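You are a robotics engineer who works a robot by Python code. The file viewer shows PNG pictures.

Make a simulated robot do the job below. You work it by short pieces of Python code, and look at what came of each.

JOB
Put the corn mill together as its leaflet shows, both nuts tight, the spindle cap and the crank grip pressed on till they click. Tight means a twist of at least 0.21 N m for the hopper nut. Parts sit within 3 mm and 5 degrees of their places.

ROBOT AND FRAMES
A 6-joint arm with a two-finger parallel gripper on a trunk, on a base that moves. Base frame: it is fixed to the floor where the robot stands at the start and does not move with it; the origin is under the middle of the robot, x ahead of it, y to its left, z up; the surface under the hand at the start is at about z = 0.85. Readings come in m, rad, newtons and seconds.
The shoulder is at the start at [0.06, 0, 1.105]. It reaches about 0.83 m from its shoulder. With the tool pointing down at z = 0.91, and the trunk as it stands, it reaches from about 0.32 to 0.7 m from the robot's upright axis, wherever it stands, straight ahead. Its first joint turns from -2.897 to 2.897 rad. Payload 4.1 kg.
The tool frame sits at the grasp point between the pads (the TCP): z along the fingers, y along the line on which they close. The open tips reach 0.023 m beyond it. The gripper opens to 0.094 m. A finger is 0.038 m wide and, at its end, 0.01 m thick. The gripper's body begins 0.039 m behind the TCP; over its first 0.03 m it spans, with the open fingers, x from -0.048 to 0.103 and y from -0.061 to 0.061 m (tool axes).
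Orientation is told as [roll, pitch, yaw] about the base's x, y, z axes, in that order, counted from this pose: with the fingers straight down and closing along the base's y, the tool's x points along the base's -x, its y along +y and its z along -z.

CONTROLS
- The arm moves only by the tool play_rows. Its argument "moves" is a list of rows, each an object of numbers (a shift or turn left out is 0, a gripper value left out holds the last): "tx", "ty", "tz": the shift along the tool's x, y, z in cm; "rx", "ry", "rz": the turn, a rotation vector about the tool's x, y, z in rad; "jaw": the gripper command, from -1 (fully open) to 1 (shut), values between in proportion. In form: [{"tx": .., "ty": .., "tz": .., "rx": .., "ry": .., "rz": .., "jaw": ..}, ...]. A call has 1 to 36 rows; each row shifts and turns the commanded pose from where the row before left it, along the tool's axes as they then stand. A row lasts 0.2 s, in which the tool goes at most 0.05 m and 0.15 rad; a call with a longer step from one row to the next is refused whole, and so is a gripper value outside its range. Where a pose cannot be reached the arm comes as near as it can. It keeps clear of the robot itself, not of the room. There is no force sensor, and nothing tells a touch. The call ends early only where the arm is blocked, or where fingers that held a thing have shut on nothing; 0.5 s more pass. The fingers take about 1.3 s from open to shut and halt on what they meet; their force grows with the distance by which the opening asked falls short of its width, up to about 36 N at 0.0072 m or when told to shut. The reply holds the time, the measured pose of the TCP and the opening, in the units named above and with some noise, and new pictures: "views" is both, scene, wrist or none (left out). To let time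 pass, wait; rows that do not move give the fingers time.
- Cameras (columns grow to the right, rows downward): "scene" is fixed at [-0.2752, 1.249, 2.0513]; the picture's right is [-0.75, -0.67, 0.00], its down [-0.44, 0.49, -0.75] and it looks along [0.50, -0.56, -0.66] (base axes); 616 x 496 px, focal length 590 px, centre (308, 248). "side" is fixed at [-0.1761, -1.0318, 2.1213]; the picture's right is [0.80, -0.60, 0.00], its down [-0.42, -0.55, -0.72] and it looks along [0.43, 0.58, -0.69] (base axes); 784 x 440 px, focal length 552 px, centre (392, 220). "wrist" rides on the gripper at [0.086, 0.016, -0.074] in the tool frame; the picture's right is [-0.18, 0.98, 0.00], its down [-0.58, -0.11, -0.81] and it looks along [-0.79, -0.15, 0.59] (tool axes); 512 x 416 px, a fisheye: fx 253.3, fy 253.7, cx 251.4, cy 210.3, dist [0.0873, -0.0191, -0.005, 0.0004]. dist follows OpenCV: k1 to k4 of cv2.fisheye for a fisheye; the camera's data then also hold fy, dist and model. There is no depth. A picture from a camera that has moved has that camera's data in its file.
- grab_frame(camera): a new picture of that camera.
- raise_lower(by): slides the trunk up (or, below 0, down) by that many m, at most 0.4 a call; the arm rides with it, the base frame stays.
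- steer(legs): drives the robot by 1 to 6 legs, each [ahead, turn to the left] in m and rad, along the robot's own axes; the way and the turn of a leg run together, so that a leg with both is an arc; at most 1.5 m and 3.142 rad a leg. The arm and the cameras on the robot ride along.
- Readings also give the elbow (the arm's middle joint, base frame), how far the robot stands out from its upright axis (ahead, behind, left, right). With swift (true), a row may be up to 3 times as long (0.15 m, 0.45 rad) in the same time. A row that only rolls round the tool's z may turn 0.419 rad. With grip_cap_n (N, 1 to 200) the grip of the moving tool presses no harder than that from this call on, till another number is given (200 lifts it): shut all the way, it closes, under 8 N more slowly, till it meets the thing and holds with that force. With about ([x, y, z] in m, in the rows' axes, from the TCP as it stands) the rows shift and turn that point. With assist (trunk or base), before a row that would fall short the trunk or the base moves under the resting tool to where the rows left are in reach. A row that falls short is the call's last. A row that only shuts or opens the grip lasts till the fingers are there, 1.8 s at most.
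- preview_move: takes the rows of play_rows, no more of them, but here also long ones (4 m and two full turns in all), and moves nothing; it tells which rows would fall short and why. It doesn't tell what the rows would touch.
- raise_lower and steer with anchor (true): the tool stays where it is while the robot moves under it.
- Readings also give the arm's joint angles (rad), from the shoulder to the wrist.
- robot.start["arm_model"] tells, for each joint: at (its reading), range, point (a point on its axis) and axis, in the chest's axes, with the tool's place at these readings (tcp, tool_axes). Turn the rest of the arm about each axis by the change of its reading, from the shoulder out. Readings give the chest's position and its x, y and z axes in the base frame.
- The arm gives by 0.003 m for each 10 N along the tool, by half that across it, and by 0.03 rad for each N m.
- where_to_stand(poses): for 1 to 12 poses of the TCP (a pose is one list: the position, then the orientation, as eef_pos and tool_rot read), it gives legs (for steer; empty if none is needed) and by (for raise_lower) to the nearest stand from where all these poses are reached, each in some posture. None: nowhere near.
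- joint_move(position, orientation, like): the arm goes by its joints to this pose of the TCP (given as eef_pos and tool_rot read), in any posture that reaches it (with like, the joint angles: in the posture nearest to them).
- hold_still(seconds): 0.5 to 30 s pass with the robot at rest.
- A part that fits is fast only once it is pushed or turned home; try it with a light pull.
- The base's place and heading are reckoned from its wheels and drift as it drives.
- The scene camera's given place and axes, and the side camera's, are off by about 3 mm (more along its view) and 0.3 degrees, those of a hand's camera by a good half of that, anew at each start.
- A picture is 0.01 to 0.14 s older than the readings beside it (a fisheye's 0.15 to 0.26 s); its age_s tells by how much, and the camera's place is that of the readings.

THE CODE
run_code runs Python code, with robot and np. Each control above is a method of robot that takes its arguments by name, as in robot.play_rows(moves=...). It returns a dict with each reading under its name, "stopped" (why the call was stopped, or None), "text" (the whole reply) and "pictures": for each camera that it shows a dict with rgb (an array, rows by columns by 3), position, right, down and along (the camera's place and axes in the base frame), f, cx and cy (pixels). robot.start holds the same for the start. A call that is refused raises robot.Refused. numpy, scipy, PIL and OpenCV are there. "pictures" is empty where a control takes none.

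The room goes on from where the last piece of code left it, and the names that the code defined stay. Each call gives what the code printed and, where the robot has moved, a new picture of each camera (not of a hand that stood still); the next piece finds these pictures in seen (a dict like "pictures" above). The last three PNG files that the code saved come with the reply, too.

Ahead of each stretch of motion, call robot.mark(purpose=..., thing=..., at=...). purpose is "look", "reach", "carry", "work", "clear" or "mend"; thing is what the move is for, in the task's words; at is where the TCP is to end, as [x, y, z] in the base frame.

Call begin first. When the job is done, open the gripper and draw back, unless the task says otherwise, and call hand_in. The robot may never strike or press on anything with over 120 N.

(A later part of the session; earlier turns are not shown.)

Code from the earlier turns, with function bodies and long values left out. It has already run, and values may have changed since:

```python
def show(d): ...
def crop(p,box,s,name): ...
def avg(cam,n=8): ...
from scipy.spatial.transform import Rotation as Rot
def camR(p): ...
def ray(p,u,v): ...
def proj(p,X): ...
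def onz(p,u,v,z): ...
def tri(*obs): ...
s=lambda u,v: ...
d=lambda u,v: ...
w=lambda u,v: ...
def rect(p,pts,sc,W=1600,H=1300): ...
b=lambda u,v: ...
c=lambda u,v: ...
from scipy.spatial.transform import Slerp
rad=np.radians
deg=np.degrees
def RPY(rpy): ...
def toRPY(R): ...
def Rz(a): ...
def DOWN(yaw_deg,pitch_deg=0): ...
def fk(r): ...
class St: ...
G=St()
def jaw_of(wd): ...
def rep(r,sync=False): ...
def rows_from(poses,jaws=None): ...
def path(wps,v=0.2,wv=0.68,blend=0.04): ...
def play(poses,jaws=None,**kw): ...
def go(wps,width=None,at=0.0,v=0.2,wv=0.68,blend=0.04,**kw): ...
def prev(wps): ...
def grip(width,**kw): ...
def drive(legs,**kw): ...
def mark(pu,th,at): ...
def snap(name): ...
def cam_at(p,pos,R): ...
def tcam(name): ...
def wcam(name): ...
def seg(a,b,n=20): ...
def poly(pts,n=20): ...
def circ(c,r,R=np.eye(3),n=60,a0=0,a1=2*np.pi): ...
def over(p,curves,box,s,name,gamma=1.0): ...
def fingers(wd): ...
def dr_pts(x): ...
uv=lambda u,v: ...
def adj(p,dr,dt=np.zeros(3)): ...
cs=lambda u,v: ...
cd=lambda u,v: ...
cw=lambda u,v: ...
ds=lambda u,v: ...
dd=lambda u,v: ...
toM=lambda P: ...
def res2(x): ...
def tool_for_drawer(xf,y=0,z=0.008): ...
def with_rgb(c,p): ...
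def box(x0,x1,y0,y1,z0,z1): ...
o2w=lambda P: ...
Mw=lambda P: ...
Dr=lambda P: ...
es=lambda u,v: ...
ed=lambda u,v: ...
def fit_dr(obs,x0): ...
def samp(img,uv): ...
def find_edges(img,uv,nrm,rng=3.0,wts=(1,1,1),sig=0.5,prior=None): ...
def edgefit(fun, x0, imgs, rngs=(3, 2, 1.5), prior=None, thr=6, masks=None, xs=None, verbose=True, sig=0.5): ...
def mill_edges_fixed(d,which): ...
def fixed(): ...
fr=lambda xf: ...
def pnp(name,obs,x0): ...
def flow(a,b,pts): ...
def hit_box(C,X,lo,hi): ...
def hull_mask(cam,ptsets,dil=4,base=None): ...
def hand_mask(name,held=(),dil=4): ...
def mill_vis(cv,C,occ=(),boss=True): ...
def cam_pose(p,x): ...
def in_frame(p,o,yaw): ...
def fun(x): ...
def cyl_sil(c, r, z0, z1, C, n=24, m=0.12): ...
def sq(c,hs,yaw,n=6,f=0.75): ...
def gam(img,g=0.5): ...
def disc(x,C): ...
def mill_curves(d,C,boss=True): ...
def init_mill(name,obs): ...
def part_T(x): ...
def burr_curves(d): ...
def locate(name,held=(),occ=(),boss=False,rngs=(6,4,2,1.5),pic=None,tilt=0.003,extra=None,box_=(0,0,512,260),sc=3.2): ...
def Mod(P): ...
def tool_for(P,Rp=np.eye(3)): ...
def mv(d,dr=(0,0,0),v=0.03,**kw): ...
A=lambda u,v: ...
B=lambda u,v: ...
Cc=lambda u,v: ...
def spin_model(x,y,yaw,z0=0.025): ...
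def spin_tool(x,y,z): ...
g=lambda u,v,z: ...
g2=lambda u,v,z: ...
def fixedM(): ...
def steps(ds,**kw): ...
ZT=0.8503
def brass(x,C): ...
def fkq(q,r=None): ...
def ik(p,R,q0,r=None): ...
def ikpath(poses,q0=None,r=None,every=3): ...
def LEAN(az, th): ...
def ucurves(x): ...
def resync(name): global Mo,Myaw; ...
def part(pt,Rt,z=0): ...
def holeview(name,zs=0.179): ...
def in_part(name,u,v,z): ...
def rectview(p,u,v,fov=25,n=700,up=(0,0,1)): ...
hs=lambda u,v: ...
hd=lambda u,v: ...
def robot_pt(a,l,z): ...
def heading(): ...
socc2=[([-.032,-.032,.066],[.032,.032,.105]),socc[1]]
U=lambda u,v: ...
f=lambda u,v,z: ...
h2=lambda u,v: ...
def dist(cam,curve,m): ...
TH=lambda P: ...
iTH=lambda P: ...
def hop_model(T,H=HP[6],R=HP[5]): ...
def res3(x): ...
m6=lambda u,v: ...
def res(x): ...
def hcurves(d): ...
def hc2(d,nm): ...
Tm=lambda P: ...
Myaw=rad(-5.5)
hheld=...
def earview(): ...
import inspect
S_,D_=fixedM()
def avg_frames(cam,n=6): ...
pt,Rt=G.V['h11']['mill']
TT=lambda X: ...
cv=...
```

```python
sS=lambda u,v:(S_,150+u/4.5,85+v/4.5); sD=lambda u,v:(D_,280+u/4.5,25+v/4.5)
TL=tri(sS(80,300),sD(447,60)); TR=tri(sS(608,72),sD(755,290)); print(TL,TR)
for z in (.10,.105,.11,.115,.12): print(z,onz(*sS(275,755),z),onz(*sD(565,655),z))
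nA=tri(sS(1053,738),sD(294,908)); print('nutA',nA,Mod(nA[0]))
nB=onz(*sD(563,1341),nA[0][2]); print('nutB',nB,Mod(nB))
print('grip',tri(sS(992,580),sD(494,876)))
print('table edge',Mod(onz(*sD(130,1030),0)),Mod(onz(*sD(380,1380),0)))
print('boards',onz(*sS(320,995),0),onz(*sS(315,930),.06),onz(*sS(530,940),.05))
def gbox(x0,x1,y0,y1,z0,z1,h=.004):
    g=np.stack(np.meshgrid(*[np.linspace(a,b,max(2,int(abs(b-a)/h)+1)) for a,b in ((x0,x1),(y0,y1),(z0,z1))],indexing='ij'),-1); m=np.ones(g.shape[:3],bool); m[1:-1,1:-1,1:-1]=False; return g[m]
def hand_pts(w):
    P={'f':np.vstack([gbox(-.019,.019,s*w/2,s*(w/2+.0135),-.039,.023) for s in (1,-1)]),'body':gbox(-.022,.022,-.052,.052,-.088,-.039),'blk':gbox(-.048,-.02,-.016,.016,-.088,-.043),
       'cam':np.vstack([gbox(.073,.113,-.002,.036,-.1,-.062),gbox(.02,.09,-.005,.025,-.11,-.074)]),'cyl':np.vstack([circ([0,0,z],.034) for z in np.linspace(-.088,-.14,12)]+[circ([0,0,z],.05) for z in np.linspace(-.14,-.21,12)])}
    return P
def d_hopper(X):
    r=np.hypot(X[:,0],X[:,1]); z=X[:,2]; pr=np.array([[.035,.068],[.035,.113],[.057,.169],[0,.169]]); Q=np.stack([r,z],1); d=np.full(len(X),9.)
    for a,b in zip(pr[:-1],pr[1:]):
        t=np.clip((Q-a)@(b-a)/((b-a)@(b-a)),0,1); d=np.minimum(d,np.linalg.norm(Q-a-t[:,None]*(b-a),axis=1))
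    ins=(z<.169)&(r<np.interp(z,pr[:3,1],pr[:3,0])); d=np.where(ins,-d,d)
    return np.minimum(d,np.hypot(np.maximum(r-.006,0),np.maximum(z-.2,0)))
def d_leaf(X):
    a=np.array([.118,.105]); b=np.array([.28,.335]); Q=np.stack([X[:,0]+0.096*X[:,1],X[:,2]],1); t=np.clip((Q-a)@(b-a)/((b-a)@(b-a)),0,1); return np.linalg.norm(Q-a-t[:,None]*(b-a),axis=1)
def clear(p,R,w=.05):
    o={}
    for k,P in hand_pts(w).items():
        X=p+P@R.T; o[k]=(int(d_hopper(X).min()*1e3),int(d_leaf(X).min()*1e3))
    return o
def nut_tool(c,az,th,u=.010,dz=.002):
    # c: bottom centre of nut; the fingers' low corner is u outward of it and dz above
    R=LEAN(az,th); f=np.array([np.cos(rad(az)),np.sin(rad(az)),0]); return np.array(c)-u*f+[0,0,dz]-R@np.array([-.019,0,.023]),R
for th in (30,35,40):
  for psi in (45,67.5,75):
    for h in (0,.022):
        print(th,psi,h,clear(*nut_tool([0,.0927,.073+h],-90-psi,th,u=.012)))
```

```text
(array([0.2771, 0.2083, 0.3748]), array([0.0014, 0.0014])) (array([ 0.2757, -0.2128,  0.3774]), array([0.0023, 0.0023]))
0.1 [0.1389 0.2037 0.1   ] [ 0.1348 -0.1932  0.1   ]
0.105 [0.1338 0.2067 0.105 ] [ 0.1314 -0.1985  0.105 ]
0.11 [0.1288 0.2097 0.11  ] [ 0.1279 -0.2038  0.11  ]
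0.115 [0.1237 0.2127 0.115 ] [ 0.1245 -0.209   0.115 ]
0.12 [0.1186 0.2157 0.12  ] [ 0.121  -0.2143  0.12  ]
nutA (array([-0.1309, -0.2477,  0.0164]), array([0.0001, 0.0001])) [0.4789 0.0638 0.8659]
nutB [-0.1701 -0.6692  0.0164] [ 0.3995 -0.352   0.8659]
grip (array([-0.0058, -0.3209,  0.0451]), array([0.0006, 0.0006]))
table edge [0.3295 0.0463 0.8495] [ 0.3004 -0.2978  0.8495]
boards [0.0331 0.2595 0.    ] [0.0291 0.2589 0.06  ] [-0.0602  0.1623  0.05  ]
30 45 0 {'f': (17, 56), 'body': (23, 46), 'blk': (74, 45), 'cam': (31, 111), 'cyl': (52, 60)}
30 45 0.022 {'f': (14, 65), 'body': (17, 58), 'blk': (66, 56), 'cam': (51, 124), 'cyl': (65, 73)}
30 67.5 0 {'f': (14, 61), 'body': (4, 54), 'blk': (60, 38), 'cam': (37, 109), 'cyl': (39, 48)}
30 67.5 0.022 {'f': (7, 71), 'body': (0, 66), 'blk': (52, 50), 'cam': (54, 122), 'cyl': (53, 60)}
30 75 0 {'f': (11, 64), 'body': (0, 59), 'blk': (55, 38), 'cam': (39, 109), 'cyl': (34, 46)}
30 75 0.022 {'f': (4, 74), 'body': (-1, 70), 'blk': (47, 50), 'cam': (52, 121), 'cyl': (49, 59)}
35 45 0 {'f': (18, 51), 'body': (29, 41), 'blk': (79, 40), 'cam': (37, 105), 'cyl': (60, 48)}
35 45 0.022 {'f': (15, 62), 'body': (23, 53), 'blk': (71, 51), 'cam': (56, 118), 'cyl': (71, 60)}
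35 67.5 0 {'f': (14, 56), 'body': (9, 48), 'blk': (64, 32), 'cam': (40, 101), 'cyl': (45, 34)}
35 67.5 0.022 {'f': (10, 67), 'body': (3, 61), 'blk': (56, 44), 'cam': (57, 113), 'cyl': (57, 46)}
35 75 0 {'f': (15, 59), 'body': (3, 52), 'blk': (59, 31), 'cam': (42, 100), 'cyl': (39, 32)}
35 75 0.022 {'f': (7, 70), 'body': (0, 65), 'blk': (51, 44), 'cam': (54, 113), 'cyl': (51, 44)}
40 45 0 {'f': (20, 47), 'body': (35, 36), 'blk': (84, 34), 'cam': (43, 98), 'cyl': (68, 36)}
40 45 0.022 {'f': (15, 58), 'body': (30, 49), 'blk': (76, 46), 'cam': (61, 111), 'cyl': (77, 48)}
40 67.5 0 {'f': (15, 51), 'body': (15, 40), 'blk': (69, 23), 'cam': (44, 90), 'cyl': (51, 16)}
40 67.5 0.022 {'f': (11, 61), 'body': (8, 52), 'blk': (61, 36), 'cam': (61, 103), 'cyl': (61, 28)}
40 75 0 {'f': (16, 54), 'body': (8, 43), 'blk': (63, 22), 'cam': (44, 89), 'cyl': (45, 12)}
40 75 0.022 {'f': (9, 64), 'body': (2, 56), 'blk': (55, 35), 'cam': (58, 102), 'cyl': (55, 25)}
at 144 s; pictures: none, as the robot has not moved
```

```python
def d_leaf(X):
    a=np.array([.118,.108]); b=np.array([.274,.376]); Q=np.stack([X[:,0],X[:,2]],1); t=np.clip((Q-a)@(b-a)/((b-a)@(b-a)),0,1); return np.linalg.norm(Q-a-t[:,None]*(b-a),axis=1)
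TH=37
for s in (1,-1):
  for psi in (-67.5,67.5): print(s,psi,clear(*nut_tool([0,s*.0927,.078],-s*90-psi,TH,u=.012)))
def fake_r(d,turn=0):
    r=dict(G.r); h=G.r['robot x, y, heading'][2]; c=np.array(r['chest position']); 
    if abs(turn)<1e-6: c[:2]+=d*np.array([np.cos(h),np.sin(h)])
    else: c[:2]+=d/turn*np.array([np.sin(h+turn)-np.sin(h),np.cos(h)-np.cos(h+turn)])
    r['chest position']=c; r['chest axes']=(Rz(h+turn)).T; return r
def M2B(p,R): return Mod(np.array(p)),Rz(Myaw)@R
for d in (.17,.21):
  r2=fake_r(d); print('drive',d,r2['chest position'])
  for s in (1,-1):
    ps=[M2B(*nut_tool([0,s*.0927,.078],-s*90+psi,TH,u=.012)) for psi in np.linspace(67.5,-67.5,19)]
    ikpath(ps,q0=rad([70,50,0,60,0,90,-100 if s>0 else 20]),r=r2)
print('nut B')
for az in (-40,-20,0,20):
    q,e=ik(*nut_tool([.3995,-.352,ZT],az,TH,u=.012),rad([130,60,0,50,-60,50,150])); print(az,deg(q).round(0),e)
```

```text
1 -67.5 {'f': (15, 86), 'body': (10, 122), 'blk': (64, 162), 'cam': (34, 127), 'cyl': (50, 173)}
1 67.5 {'f': (15, 61), 'body': (10, 49), 'blk': (64, 37), 'cam': (45, 102), 'cyl': (50, 28)}
-1 -67.5 {'f': (15, 61), 'body': (10, 49), 'blk': (64, 37), 'cam': (34, 96), 'cyl': (50, 28)}
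-1 67.5 {'f': (15, 86), 'body': (10, 122), 'blk': (64, 162), 'cam': (45, 116), 'cyl': (50, 173)}
drive 0.17 [0.1112 0.2901 1.1555]
0 [0.632 0.395 0.959] [ 58.  39.   0. 112. -90.  24. -54.] 0.0
3 [0.635 0.398 0.959] [ 55.  43.   0. 103. -65.  38. -58.] 0.0
6 [0.639 0.4   0.959] [ 53.  48.   0.  92. -49.  53. -54.] 0.0
9 [0.643 0.401 0.959] [ 55.  55.   0.  78. -37.  68. -47.] 0.0
12 [0.647 0.4   0.959] [ 57.  62.   0.  64. -27.  82. -37.] 0.0
15 [0.65  0.397 0.959] [ 60.  68.   0.  52. -17.  93. -24.] 0.0
18 [0.652 0.393 0.959] [ 64.  73.   0.  43.  -6. 101.  -9.] 0.0
0 [0.633 0.201 0.959] [ 90.  73.   0.  43.   6. 101.   9.] 0.0
3 [0.631 0.197 0.959] [94. 68.  0. 51. 17. 94. 24.] 0.0
6 [0.627 0.195 0.959] [97. 62.  0. 64. 27. 82. 37.] 0.0
9 [0.623 0.195 0.959] [100.  55.   0.  78.  37.  68.  47.] 0.0
12 [0.619 0.196 0.959] [101.  49.   0.  91.  49.  53.  54.] 0.0
15 [0.616 0.199 0.959] [100.  43.   0. 103.  65.  38.  58.] 0.0
18 [0.614 0.202 0.959] [ 96.  39.   0. 112.  90.  24.  55.] 0.0
drive 0.21 [0.1239 0.3281 1.1555]
0 [0.632 0.395 0.959] [  63.   37.    0.  117. -101.   21.  -48.] 0.0
3 [0.635 0.398 0.959] [ 59.  40.   0. 109. -71.  35. -55.] 0.0
6 [0.639 0.4   0.959] [ 57.  46.   0.  98. -53.  49. -53.] 0.0
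9 [0.643 0.401 0.959] [ 58.  52.   0.  85. -40.  63. -46.] 0.0
12 [0.647 0.4   0.959] [ 60.  58.   0.  72. -29.  77. -37.] 0.0
15 [0.65  0.397 0.959] [ 64.  64.   0.  61. -18.  88. -26.] 0.0
18 [0.652 0.393 0.959] [ 68.  68.   0.  52.  -8.  96. -12.] 0.0
0 [0.633 0.201 0.959] [ 93.  73.   0.  42.   4. 102.   6.] 0.0
3 [0.631 0.197 0.959] [97. 69.  0. 49. 15. 95. 22.] 0.0
6 [0.627 0.195 0.959] [101.  63.   0.  62.  25.  84.  35.] 0.0
9 [0.623 0.195 0.959] [104.  56.   0.  75.  35.  71.  45.] 0.0
12 [0.619 0.196 0.959] [105.  50.   0.  89.  46.  56.  53.] 0.0
15 [0.616 0.199 0.959] [105.  44.   0. 101.  62.  41.  57.] 0.0
18 [0.614 0.202 0.959] [102.  39.   0. 110.  84.  26.  56.] 0.0
nut B
-40 [135.  61.   0.  83. -95. -14. 257.] 5.677058741354088e-14
-20 [138.  64.   0.  76.  66.  29.  77.] 7.14701170148051e-09
0 [141.  70.   0.  63.  52.  45.  73.] 1.6607322101276838e-12
20 [141.  80.   0.  43.  42.  64.  69.] 6.943402916725601e-09
at 144 s; pictures: none, as the robot has not moved
```

```python
up=G.p+[0,0,0.07]
mark('clear','hopper',up)
grip(0.042); go([(up,None)],v=0.12)
snap('h12')
NB=np.array([.3995,-.352,ZT])
pB,RB=nut_tool(NB,-5,TH,u=.012); hov=pB+[-0.008,0,0.06]
mark('reach','hopper nut',pB)
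wps=[(np.array([0.52,-0.02,1.08]),Slerp([0,1],Rot.from_matrix([G.R,RB]))(0.45).as_matrix()),(hov,RB)]
ikpath(path(wps))
go(wps,width=0.055,at=0.4)
snap('n1'); crop(G.V['n1'],(0,0,512,260),3,'a.png')
```

```text
t 144.7 pos [0.632  0.2958 1.0221] rpy [ -0.06   0.23 -95.45] w 0.0418 | err mm [ 0.4 -1.3  0.1] deg [ 0.   -0.12 -0.24] | fk-meas [ 0.1 -0.4 -0.2]
   q [ 60.5  48.2   0.   71.9   0.2  59.9 106.6] base [0.0602, 0.13, 1.248] trunk [-0.585, 0.005]  
t 146.2 pos [0.6305 0.2975 1.0917] rpy [  0.     0.23 -95.45] w 0.0418 | err mm [-1.1  0.4 -0.3] deg [-0.   -0.18 -0.24] | fk-meas [-0.1 -1.1  0.1]
   q [ 60.4  42.8   0.   68.9   0.2  68.3 106.6] base [0.0602, 0.13, 1.248] trunk [-0.585, 0.005]  
h12 cam in tool [ 0.0865  0.0162 -0.0729] [-38.75 -46.92  92.37]
0 [0.628 0.288 1.092] [ 61.  42.   0.  71.   1.  67. 106.] 0.0
3 [0.594 0.191 1.088] [ 72.  31.   0.  89.   4.  55. 105.] 0.0
6 [0.556 0.083 1.084] [ 87.  25.   0. 100.  12.  46.  99.] 0.0
9 [ 0.518 -0.024  1.076] [102.  25.   0. 103.  21.  42.  90.] 0.0
12 [ 0.477 -0.123  1.037] [116.  31.   0. 102.  35.  38.  79.] 0.0
15 [ 0.435 -0.221  0.996] [129.  42.   0.  94.  46.  39.  73.] 0.0
18 [ 0.394 -0.32   0.955] [138.  55.   0.  79.  51.  42.  75.] 0.0
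20 [ 0.381 -0.351  0.942] [141.  60.   0.  72.  52.  43.  78.] 0.0
t 150.3 pos [ 0.4148 -0.2664  0.9767] rpy [   4.3    32.66 -170.57] w 0.0549 | err mm [33.9 84.7 34.6] deg [-3.7   4.21 11.96] | fk-meas [ 0.1 -1.2 -0. ]
   q [133.6  47.4   0.   88.1  49.6  39.7  72.1] base [0.0602, 0.13, 1.248] trunk [-0.585, 0.005]  
n1 cam in tool [ 0.0875  0.0159 -0.0744] [-38.85 -46.73  92.42]
at 150 s; pictures: scene, wrist, side, a.png
```

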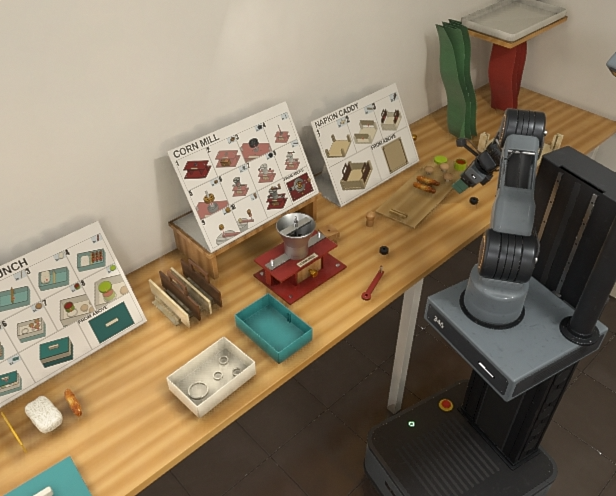

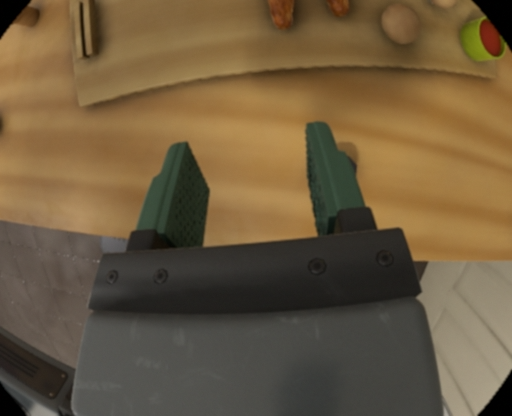

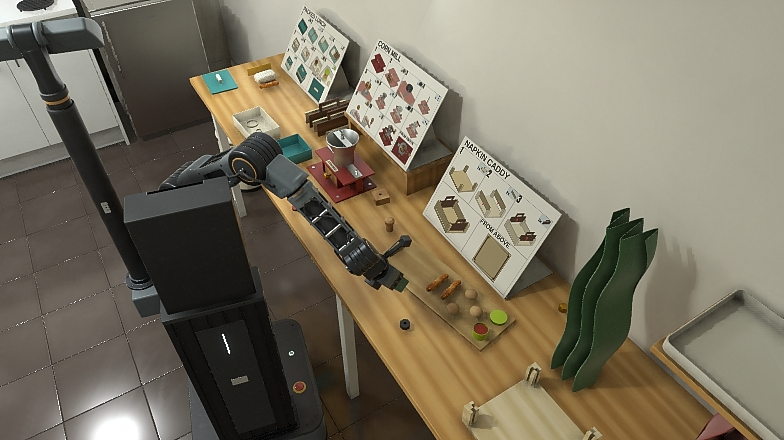

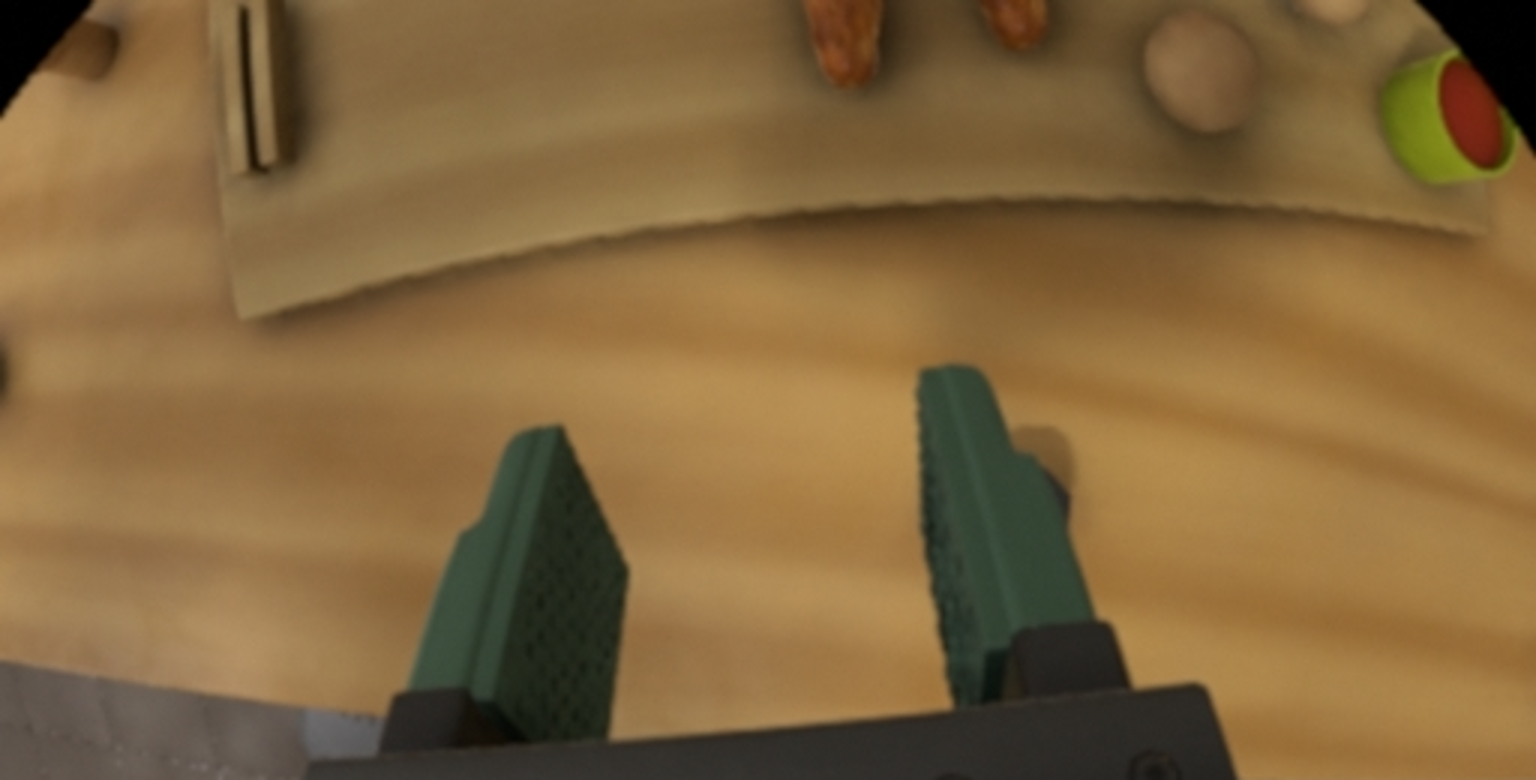

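```python
print(G.r['text']); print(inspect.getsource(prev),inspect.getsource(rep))
G.p=np.array(G.r['eef_pos']); G.R=RPY(G.r['tool_rot'])
print(prev([(hov,RB),(pB,RB)]))
print(robot.where_to_stand(poses=[[*map(float,pB),*map(float,toRPY(RB))]])['text'])
crop(G.V['h12'],(0,0,512,260),3,'a.png')
```

```text
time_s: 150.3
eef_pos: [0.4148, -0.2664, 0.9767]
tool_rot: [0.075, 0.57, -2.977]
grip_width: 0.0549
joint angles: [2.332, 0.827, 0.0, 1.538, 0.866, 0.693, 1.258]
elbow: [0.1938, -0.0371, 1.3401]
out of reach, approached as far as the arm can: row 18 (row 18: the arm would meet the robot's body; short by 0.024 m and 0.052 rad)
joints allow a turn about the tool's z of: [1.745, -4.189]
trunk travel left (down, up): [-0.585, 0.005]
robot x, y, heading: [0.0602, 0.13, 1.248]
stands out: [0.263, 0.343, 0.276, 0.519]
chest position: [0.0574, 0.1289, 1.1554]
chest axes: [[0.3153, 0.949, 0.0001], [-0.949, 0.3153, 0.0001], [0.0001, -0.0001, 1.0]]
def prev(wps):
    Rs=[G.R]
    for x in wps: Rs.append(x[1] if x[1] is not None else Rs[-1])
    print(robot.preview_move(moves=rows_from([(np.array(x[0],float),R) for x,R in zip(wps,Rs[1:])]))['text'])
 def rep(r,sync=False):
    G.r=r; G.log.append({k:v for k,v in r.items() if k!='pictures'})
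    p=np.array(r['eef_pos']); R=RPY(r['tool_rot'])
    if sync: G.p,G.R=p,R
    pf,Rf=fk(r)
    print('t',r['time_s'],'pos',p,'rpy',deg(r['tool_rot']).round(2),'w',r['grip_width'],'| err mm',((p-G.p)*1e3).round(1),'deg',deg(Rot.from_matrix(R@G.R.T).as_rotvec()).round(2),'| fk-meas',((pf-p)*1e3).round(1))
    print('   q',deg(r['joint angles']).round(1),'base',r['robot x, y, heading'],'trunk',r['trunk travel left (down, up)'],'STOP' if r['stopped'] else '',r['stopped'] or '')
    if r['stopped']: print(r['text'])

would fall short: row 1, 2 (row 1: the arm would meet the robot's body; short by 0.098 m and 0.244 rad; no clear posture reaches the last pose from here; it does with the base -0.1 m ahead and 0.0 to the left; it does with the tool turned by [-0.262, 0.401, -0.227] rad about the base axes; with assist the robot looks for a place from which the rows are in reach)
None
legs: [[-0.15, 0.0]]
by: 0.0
at 150 s; pictures: scene, wrist, side, a.png
```

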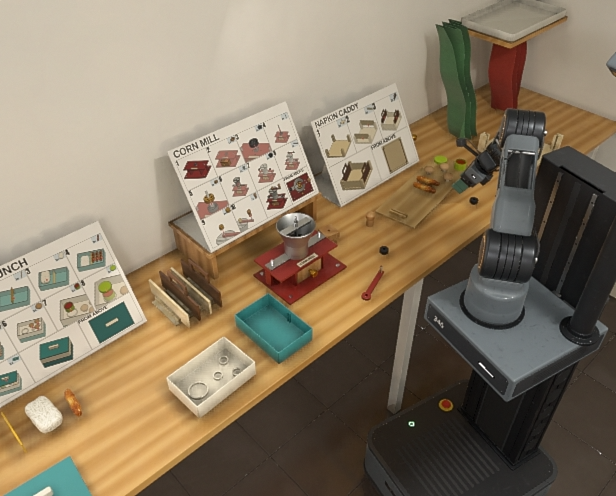

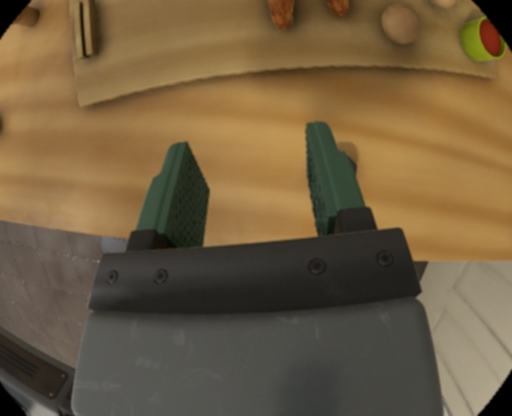

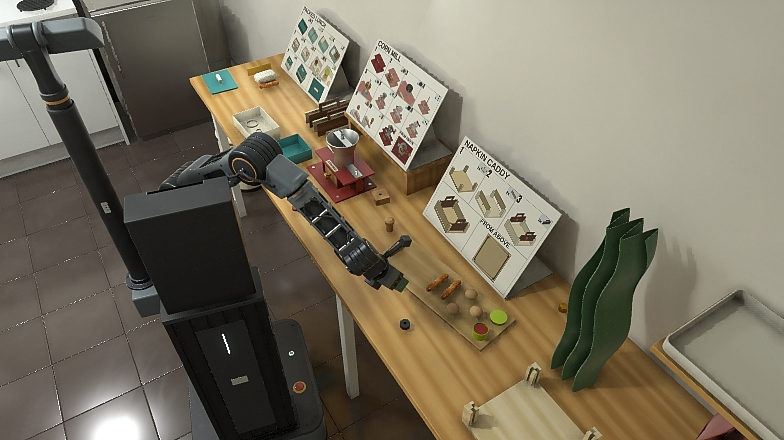

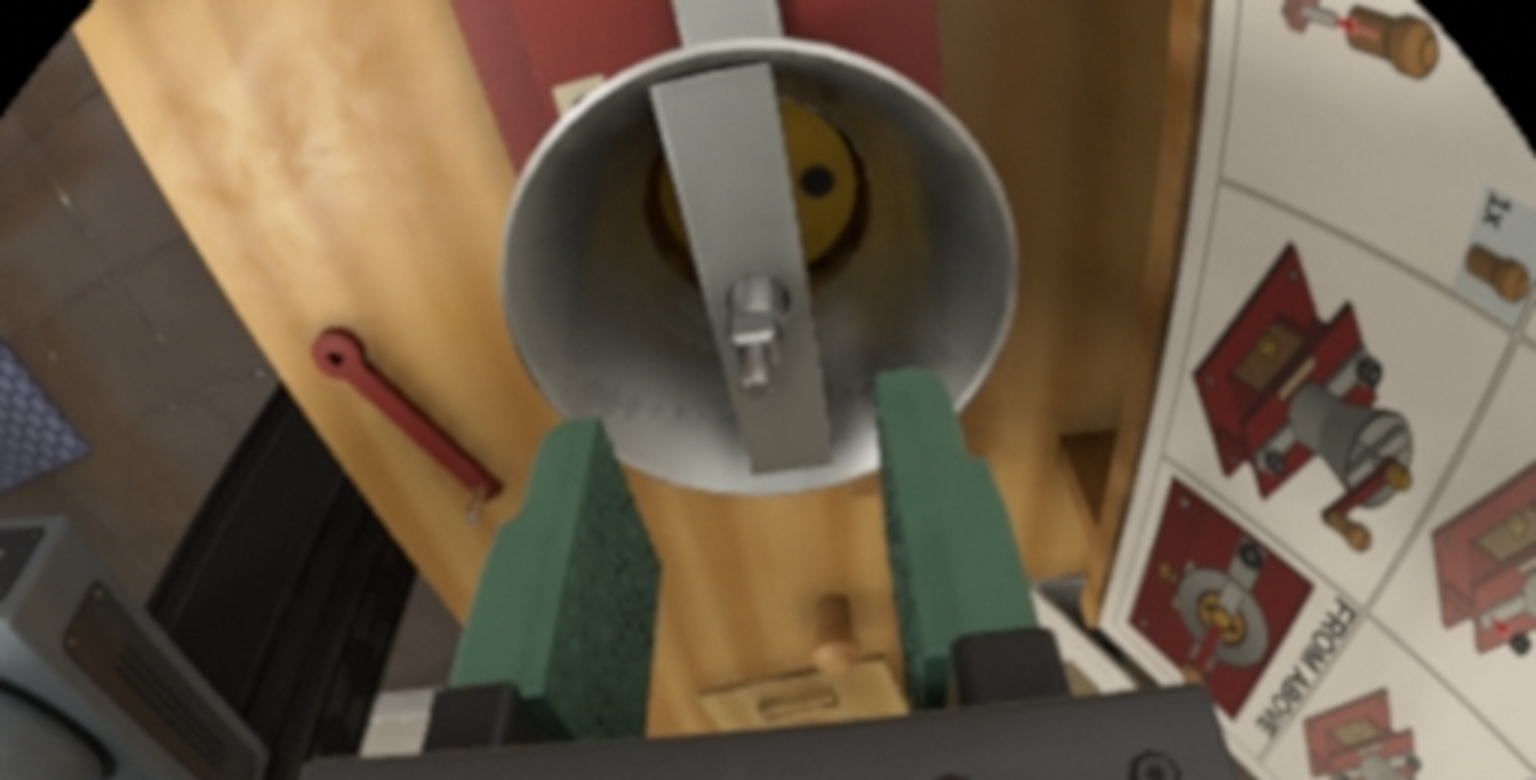

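```python
_play=play
def play(poses,jaws=None,**kw):
    for i in range(0,len(poses),36):
        ch=poses[i:i+36]; rows=rows_from(ch,None if jaws is None else jaws[i:i+36])
        r=robot.play_rows(moves=rows,**kw); G.p,G.R=ch[-1]
        rep(r)
        if r['stopped'] or 'out of reach' in r['text']:
            print(r['text']); G.p=np.array(r['eef_pos']); G.R=RPY(r['tool_rot']); raise RuntimeError('stopped')
    return r
drive([[0,-0.18]])
prev([(hov,RB),(pB,RB)])
go([(hov,RB)],v=0.12)
snap('n2'); crop(G.V['n2'],(170,100,350,250),7,'a.png')
```

```text
t 151.6 pos [ 0.3375 -0.3248  0.9762] rpy [  4.35  32.66 179.05] w 0.0549 | err mm [0. 0. 0.] deg [0. 0. 0.] | fk-meas [-0.9 -0.6  0.8]
   q [133.6  47.3   0.   88.1  49.3  39.9  72.2] base [0.0566, 0.1306, 1.067] trunk [-0.585, 0.005]  
every row is in reach
t 152.9 pos [ 0.3803 -0.3512  0.9429] rpy [ -0.29  36.9  175.1 ] w 0.0549 | err mm [-0.6 -0.1  0.8] deg [0.24 0.08 0.27] | fk-meas [ 0.8 -0.2 -0.3]
   q [131.4  58.8   0.   73.9  52.3  43.7  76.5] base [0.0566, 0.1306, 1.067] trunk [-0.585, 0.005]  
n2 cam in tool [ 0.0856  0.0157 -0.0746] [-38.79 -46.91  92.22]
at 153 s; pictures: scene, wrist, side, a.png
```

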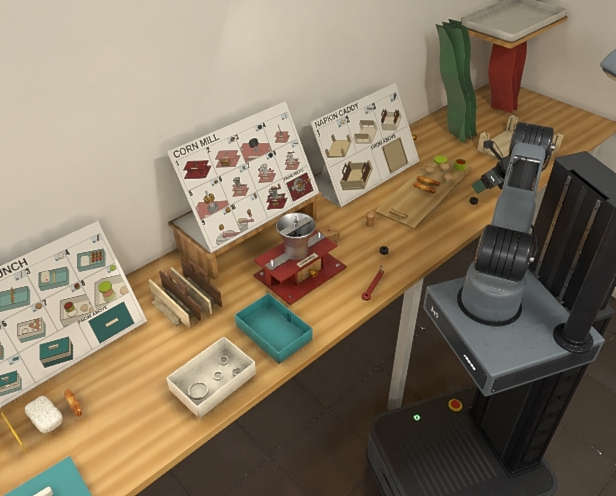

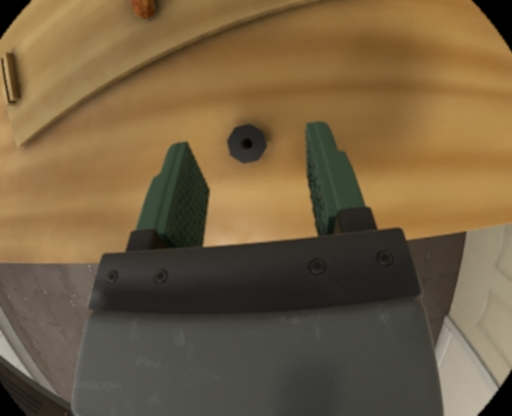

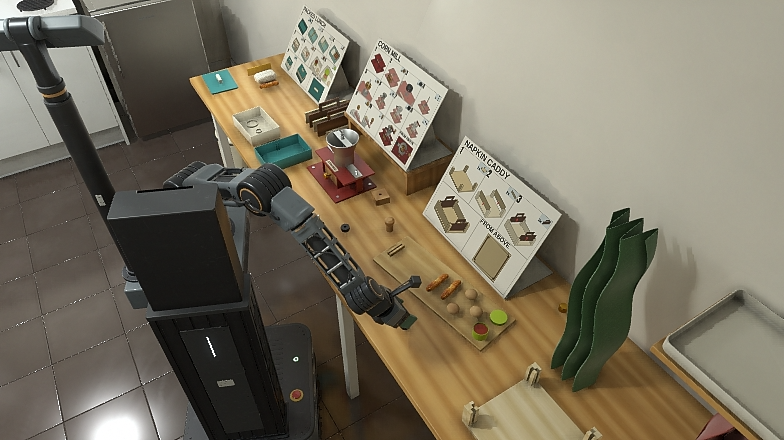

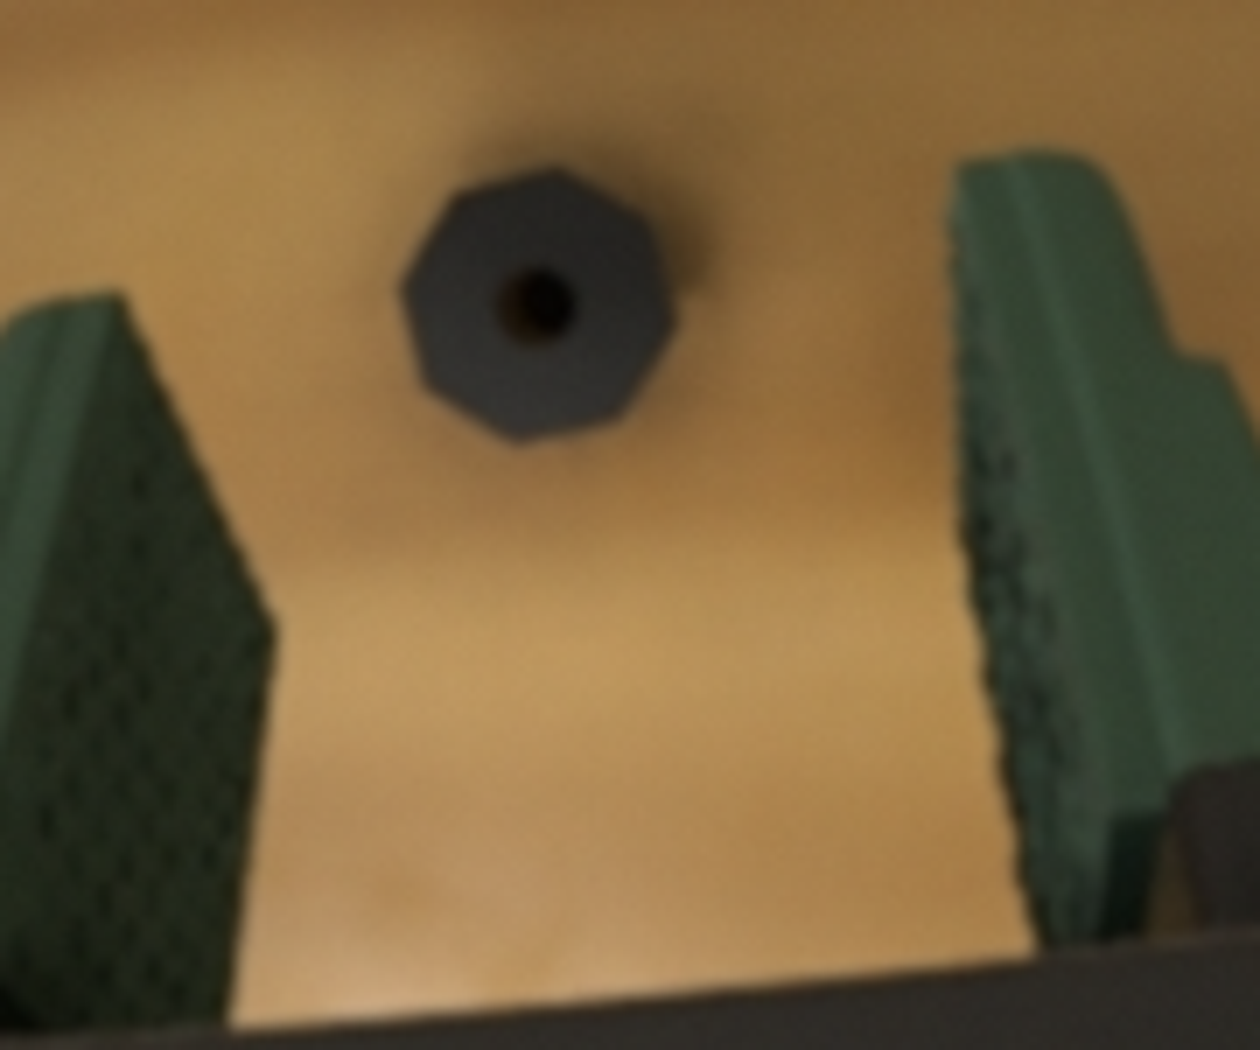

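```python
def octa(c,af,a,n=8,R=np.eye(3),k=.8):
    out=[]; e=af*np.tan(np.pi/8)/2*k
    for i in range(8):
        t=a+i*np.pi/4; nn=np.array([np.cos(t),np.sin(t),0]); tt=np.array([-nn[1],nn[0],0]); out.append(np.array(c)+seg(nn*af/2-e*tt,nn*af/2+e*tt,n)@R.T)
    return out
def fit_nut(cam,c0,af0,a0,mask=None,rngs=(3,2,1.5),fixaf=False):
    if fixaf: f=lambda x:octa([x[0],x[1],x[2]],af0,x[3]); x0=[*c0,a0]
    else: f=lambda x:octa([x[0],x[1],c0[2]],x[2],x[3]); x0=[c0[0],c0[1],af0,a0]
    x=edgefit(lambda x:[[proj(cam,X) for X in f(x)]],x0,[cam['rgb']],rngs=rngs,masks=[mask],thr=4); print('nut',(x[:3]*1e3).round(2),deg(x[3]).round(2),'sd',(G.sd*1e3).round(2)); return x,f(x)
c=wcam('n2'); NH=.016
c0=onz(c,170+538/7,100+305/7,ZT+NH); k=onz(c,170+557/7,100+165/7,ZT+NH)-c0
x,cv=fit_nut(c,c0,np.linalg.norm(k)*2*np.cos(np.pi/8),np.arctan2(k[1],k[0])+np.pi/8)
print(c['position'])
over(c,cv+[circ([x[0],x[1],ZT+NH],.0045)],(215,115,280,175),16,'a.png',gamma=.6)
t=tcam('n2')
for u,v in ((170+122/7,100+290/7),(170+278/7,100+628/7),(170+232/7,100+1020/7)):
    o,d=ray(t,u,v); print(o+d*(-.02745-o[1])/d[1])
# height of nut A from the fixed cameras
def nut_sil(cam,c,af,a,h):
    V=np.array([[c[0]+af/2/np.cos(np.pi/8)*np.cos(a+np.pi/8+i*np.pi/4),c[1]+af/2/np.cos(np.pi/8)*np.sin(a+np.pi/8+i*np.pi/4),z] for z in (c[2],c[2]+h) for i in range(8)])
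    from scipy.spatial import ConvexHull
    return poly(V[ConvexHull(proj(cam,V)).vertices],2)
over(D_,[nut_sil(D_,[nB[0],nB[1],0],x[2],x[3]-Myaw,.016),circ([nB[0],nB[1],.016],.0045)],(393,312,417,336),35,'b.png',gamma=.6)
```

```text
n [64] rms 0.13
nut [ 401.57 -343.36   27.59] 0.64 sd [0.02 0.02 0.03 5.02]
[ 0.4038 -0.3695  1.0529]
[ 0.0186 -0.0275  0.0208]
[-0.0166 -0.0275  0.0203]
[-0.017  -0.0275 -0.0155]
at 153 s; pictures: a.png, b.png
```

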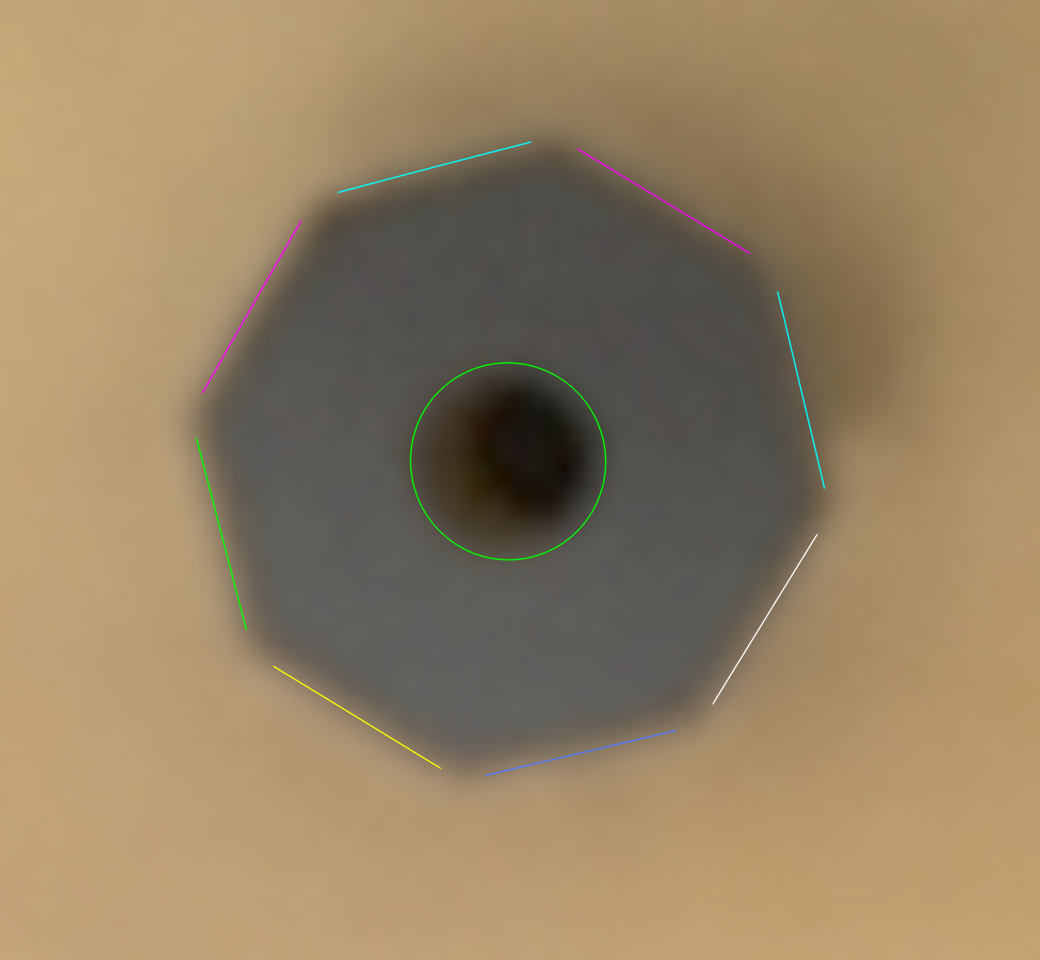

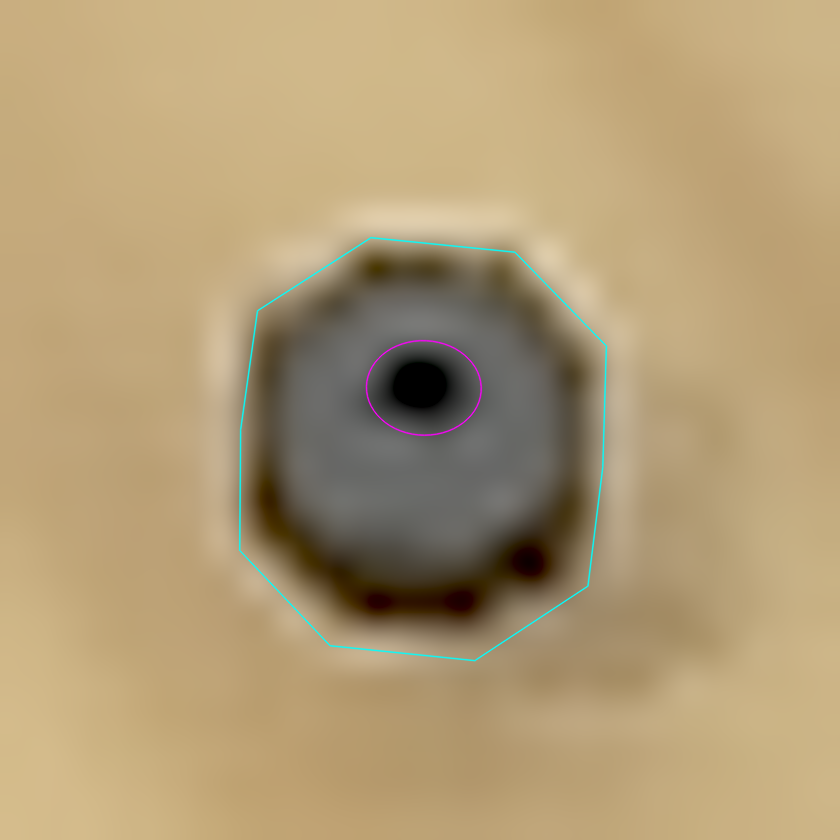

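```python
NB=np.array([x[0],x[1],ZT]); aB=float(deg(x[3])); NH=.014
for th in (37,40,43,46):
    for psi in (56,60,64,67.5):
        print(th,psi,clear(*nut_tool([0,.0927,.075],-90-psi,th,u=.003,dz=.001),w=.042))
for u,v in ((170+958/7,100+165/7),(170+1010/7,100+152/7),(170+1080/7,100+155/7)):
    o,d=ray(t,u,v); print(o+d*(.019-o[0])/d[0])
over(t,[box(-.019,.019,-.0275,-.0375,-.03,.023),box(-.019,.019,.0275,.0375,-.03,.023)],(120,105,390,260),5,'a.png',gamma=.6)
```

```text
37 56 {'f': (13, 67), 'body': (13, 52), 'blk': (67, 47), 'cam': (38, 111), 'cyl': (49, 43)}
37 60 {'f': (14, 68), 'body': (10, 53), 'blk': (64, 45), 'cam': (39, 110), 'cyl': (47, 39)}
37 64 {'f': (15, 68), 'body': (7, 53), 'blk': (62, 43), 'cam': (40, 108), 'cyl': (44, 35)}
37 67.5 {'f': (16, 69), 'body': (4, 54), 'blk': (59, 42), 'cam': (41, 108), 'cyl': (41, 33)}
40 56 {'f': (14, 65), 'body': (17, 47), 'blk': (70, 42), 'cam': (41, 105), 'cyl': (53, 32)}
40 60 {'f': (15, 65), 'body': (13, 47), 'blk': (67, 40), 'cam': (42, 103), 'cyl': (50, 28)}
40 64 {'f': (15, 66), 'body': (10, 48), 'blk': (64, 38), 'cam': (42, 102), 'cyl': (47, 24)}
40 67.5 {'f': (16, 67), 'body': (7, 49), 'blk': (62, 36), 'cam': (43, 101), 'cyl': (45, 21)}
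43 56 {'f': (15, 62), 'body': (20, 42), 'blk': (72, 37), 'cam': (44, 99), 'cyl': (57, 22)}
43 60 {'f': (15, 62), 'body': (17, 42), 'blk': (70, 35), 'cam': (44, 97), 'cyl': (54, 17)}
43 64 {'f': (16, 63), 'body': (13, 43), 'blk': (67, 33), 'cam': (44, 95), 'cyl': (51, 13)}
43 67.5 {'f': (17, 64), 'body': (10, 43), 'blk': (65, 31), 'cam': (44, 94), 'cyl': (48, 10)}
46 56 {'f': (16, 60), 'body': (24, 37), 'blk': (75, 32), 'cam': (46, 92), 'cyl': (62, 12)}
46 60 {'f': (16, 60), 'body': (20, 37), 'blk': (73, 30), 'cam': (46, 90), 'cyl': (59, 7)}
46 64 {'f': (16, 61), 'body': (17, 37), 'blk': (70, 28), 'cam': (46, 88), 'cyl': (55, 3)}
46 67.5 {'f': (17, 61), 'body': (14, 38), 'blk': (67, 26), 'cam': (46, 87), 'cyl': (52, 0)}
[0.019  0.0283 0.0197]
[0.019  0.0317 0.0204]
[0.019  0.036  0.0193]
at 153 s; pictures: a.png
```

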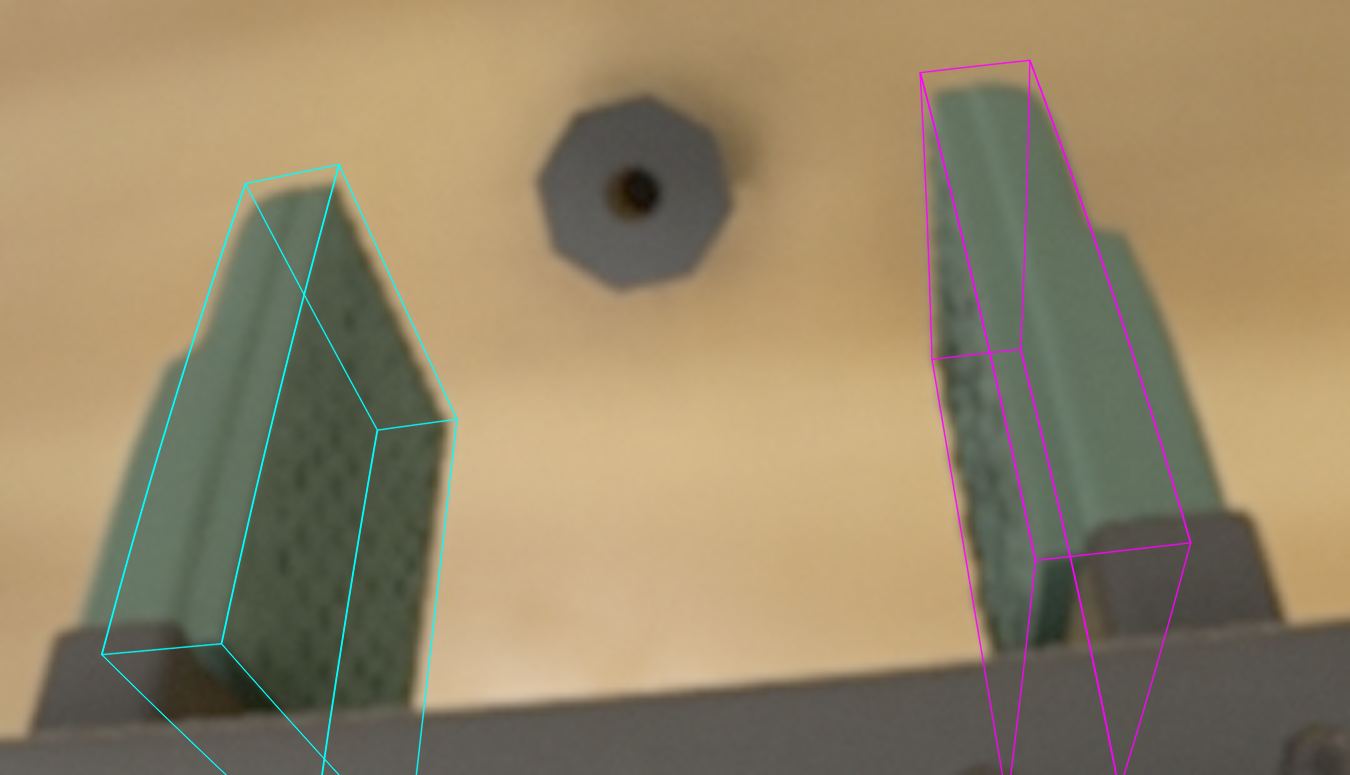

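```python
for u,v in ((102,253.5),(403,228)): print(onz(t,u,v,-.039))
TH=41; NU=.003
pB,RB=nut_tool(NB,aB,TH,u=NU,dz=.001)
prev([(pB+[0,0,.022],RB),(pB,RB)])
mark('reach','hopper nut',pB)
go([(pB+[0,0,.022],RB,.08),(pB,RB,.04)],width=.046,blend=.02)
snap('n3'); c=wcam('n3')
x,cv=fit_nut(c,NB+[0,0,NH],.0275,rad(aB),mask=hand_mask('n3',dil=1),rngs=(5,3,2))
over(c,cv,(170,100,350,250),7,'a.png',gamma=.6)
```

```text
[ 0.0237 -0.0486 -0.039 ]
[ 0.0224  0.0486 -0.039 ]
every row is in reach
t 154.6 pos [ 0.3968 -0.3426  0.8827] rpy [   0.23   40.85 -178.99] w 0.0462 | err mm [-1.   0.8  1.6] deg [-0.18  0.15  0.22] | fk-meas [ 0.2 -1.6 -1.2]
   q [130.9  68.7   0.   67.9  59.8  45.6  64.8] base [0.0566, 0.1306, 1.067] trunk [-0.585, 0.005]  
n3 cam in tool [ 0.0854  0.0153 -0.0727] [-38.73 -46.72  92.25]
n [64] rms 0.18
nut [ 401.41 -343.68   27.71] -0.3 sd [0.02 0.02 0.03 4.29]
at 155 s; pictures: scene, wrist, side, a.png
```

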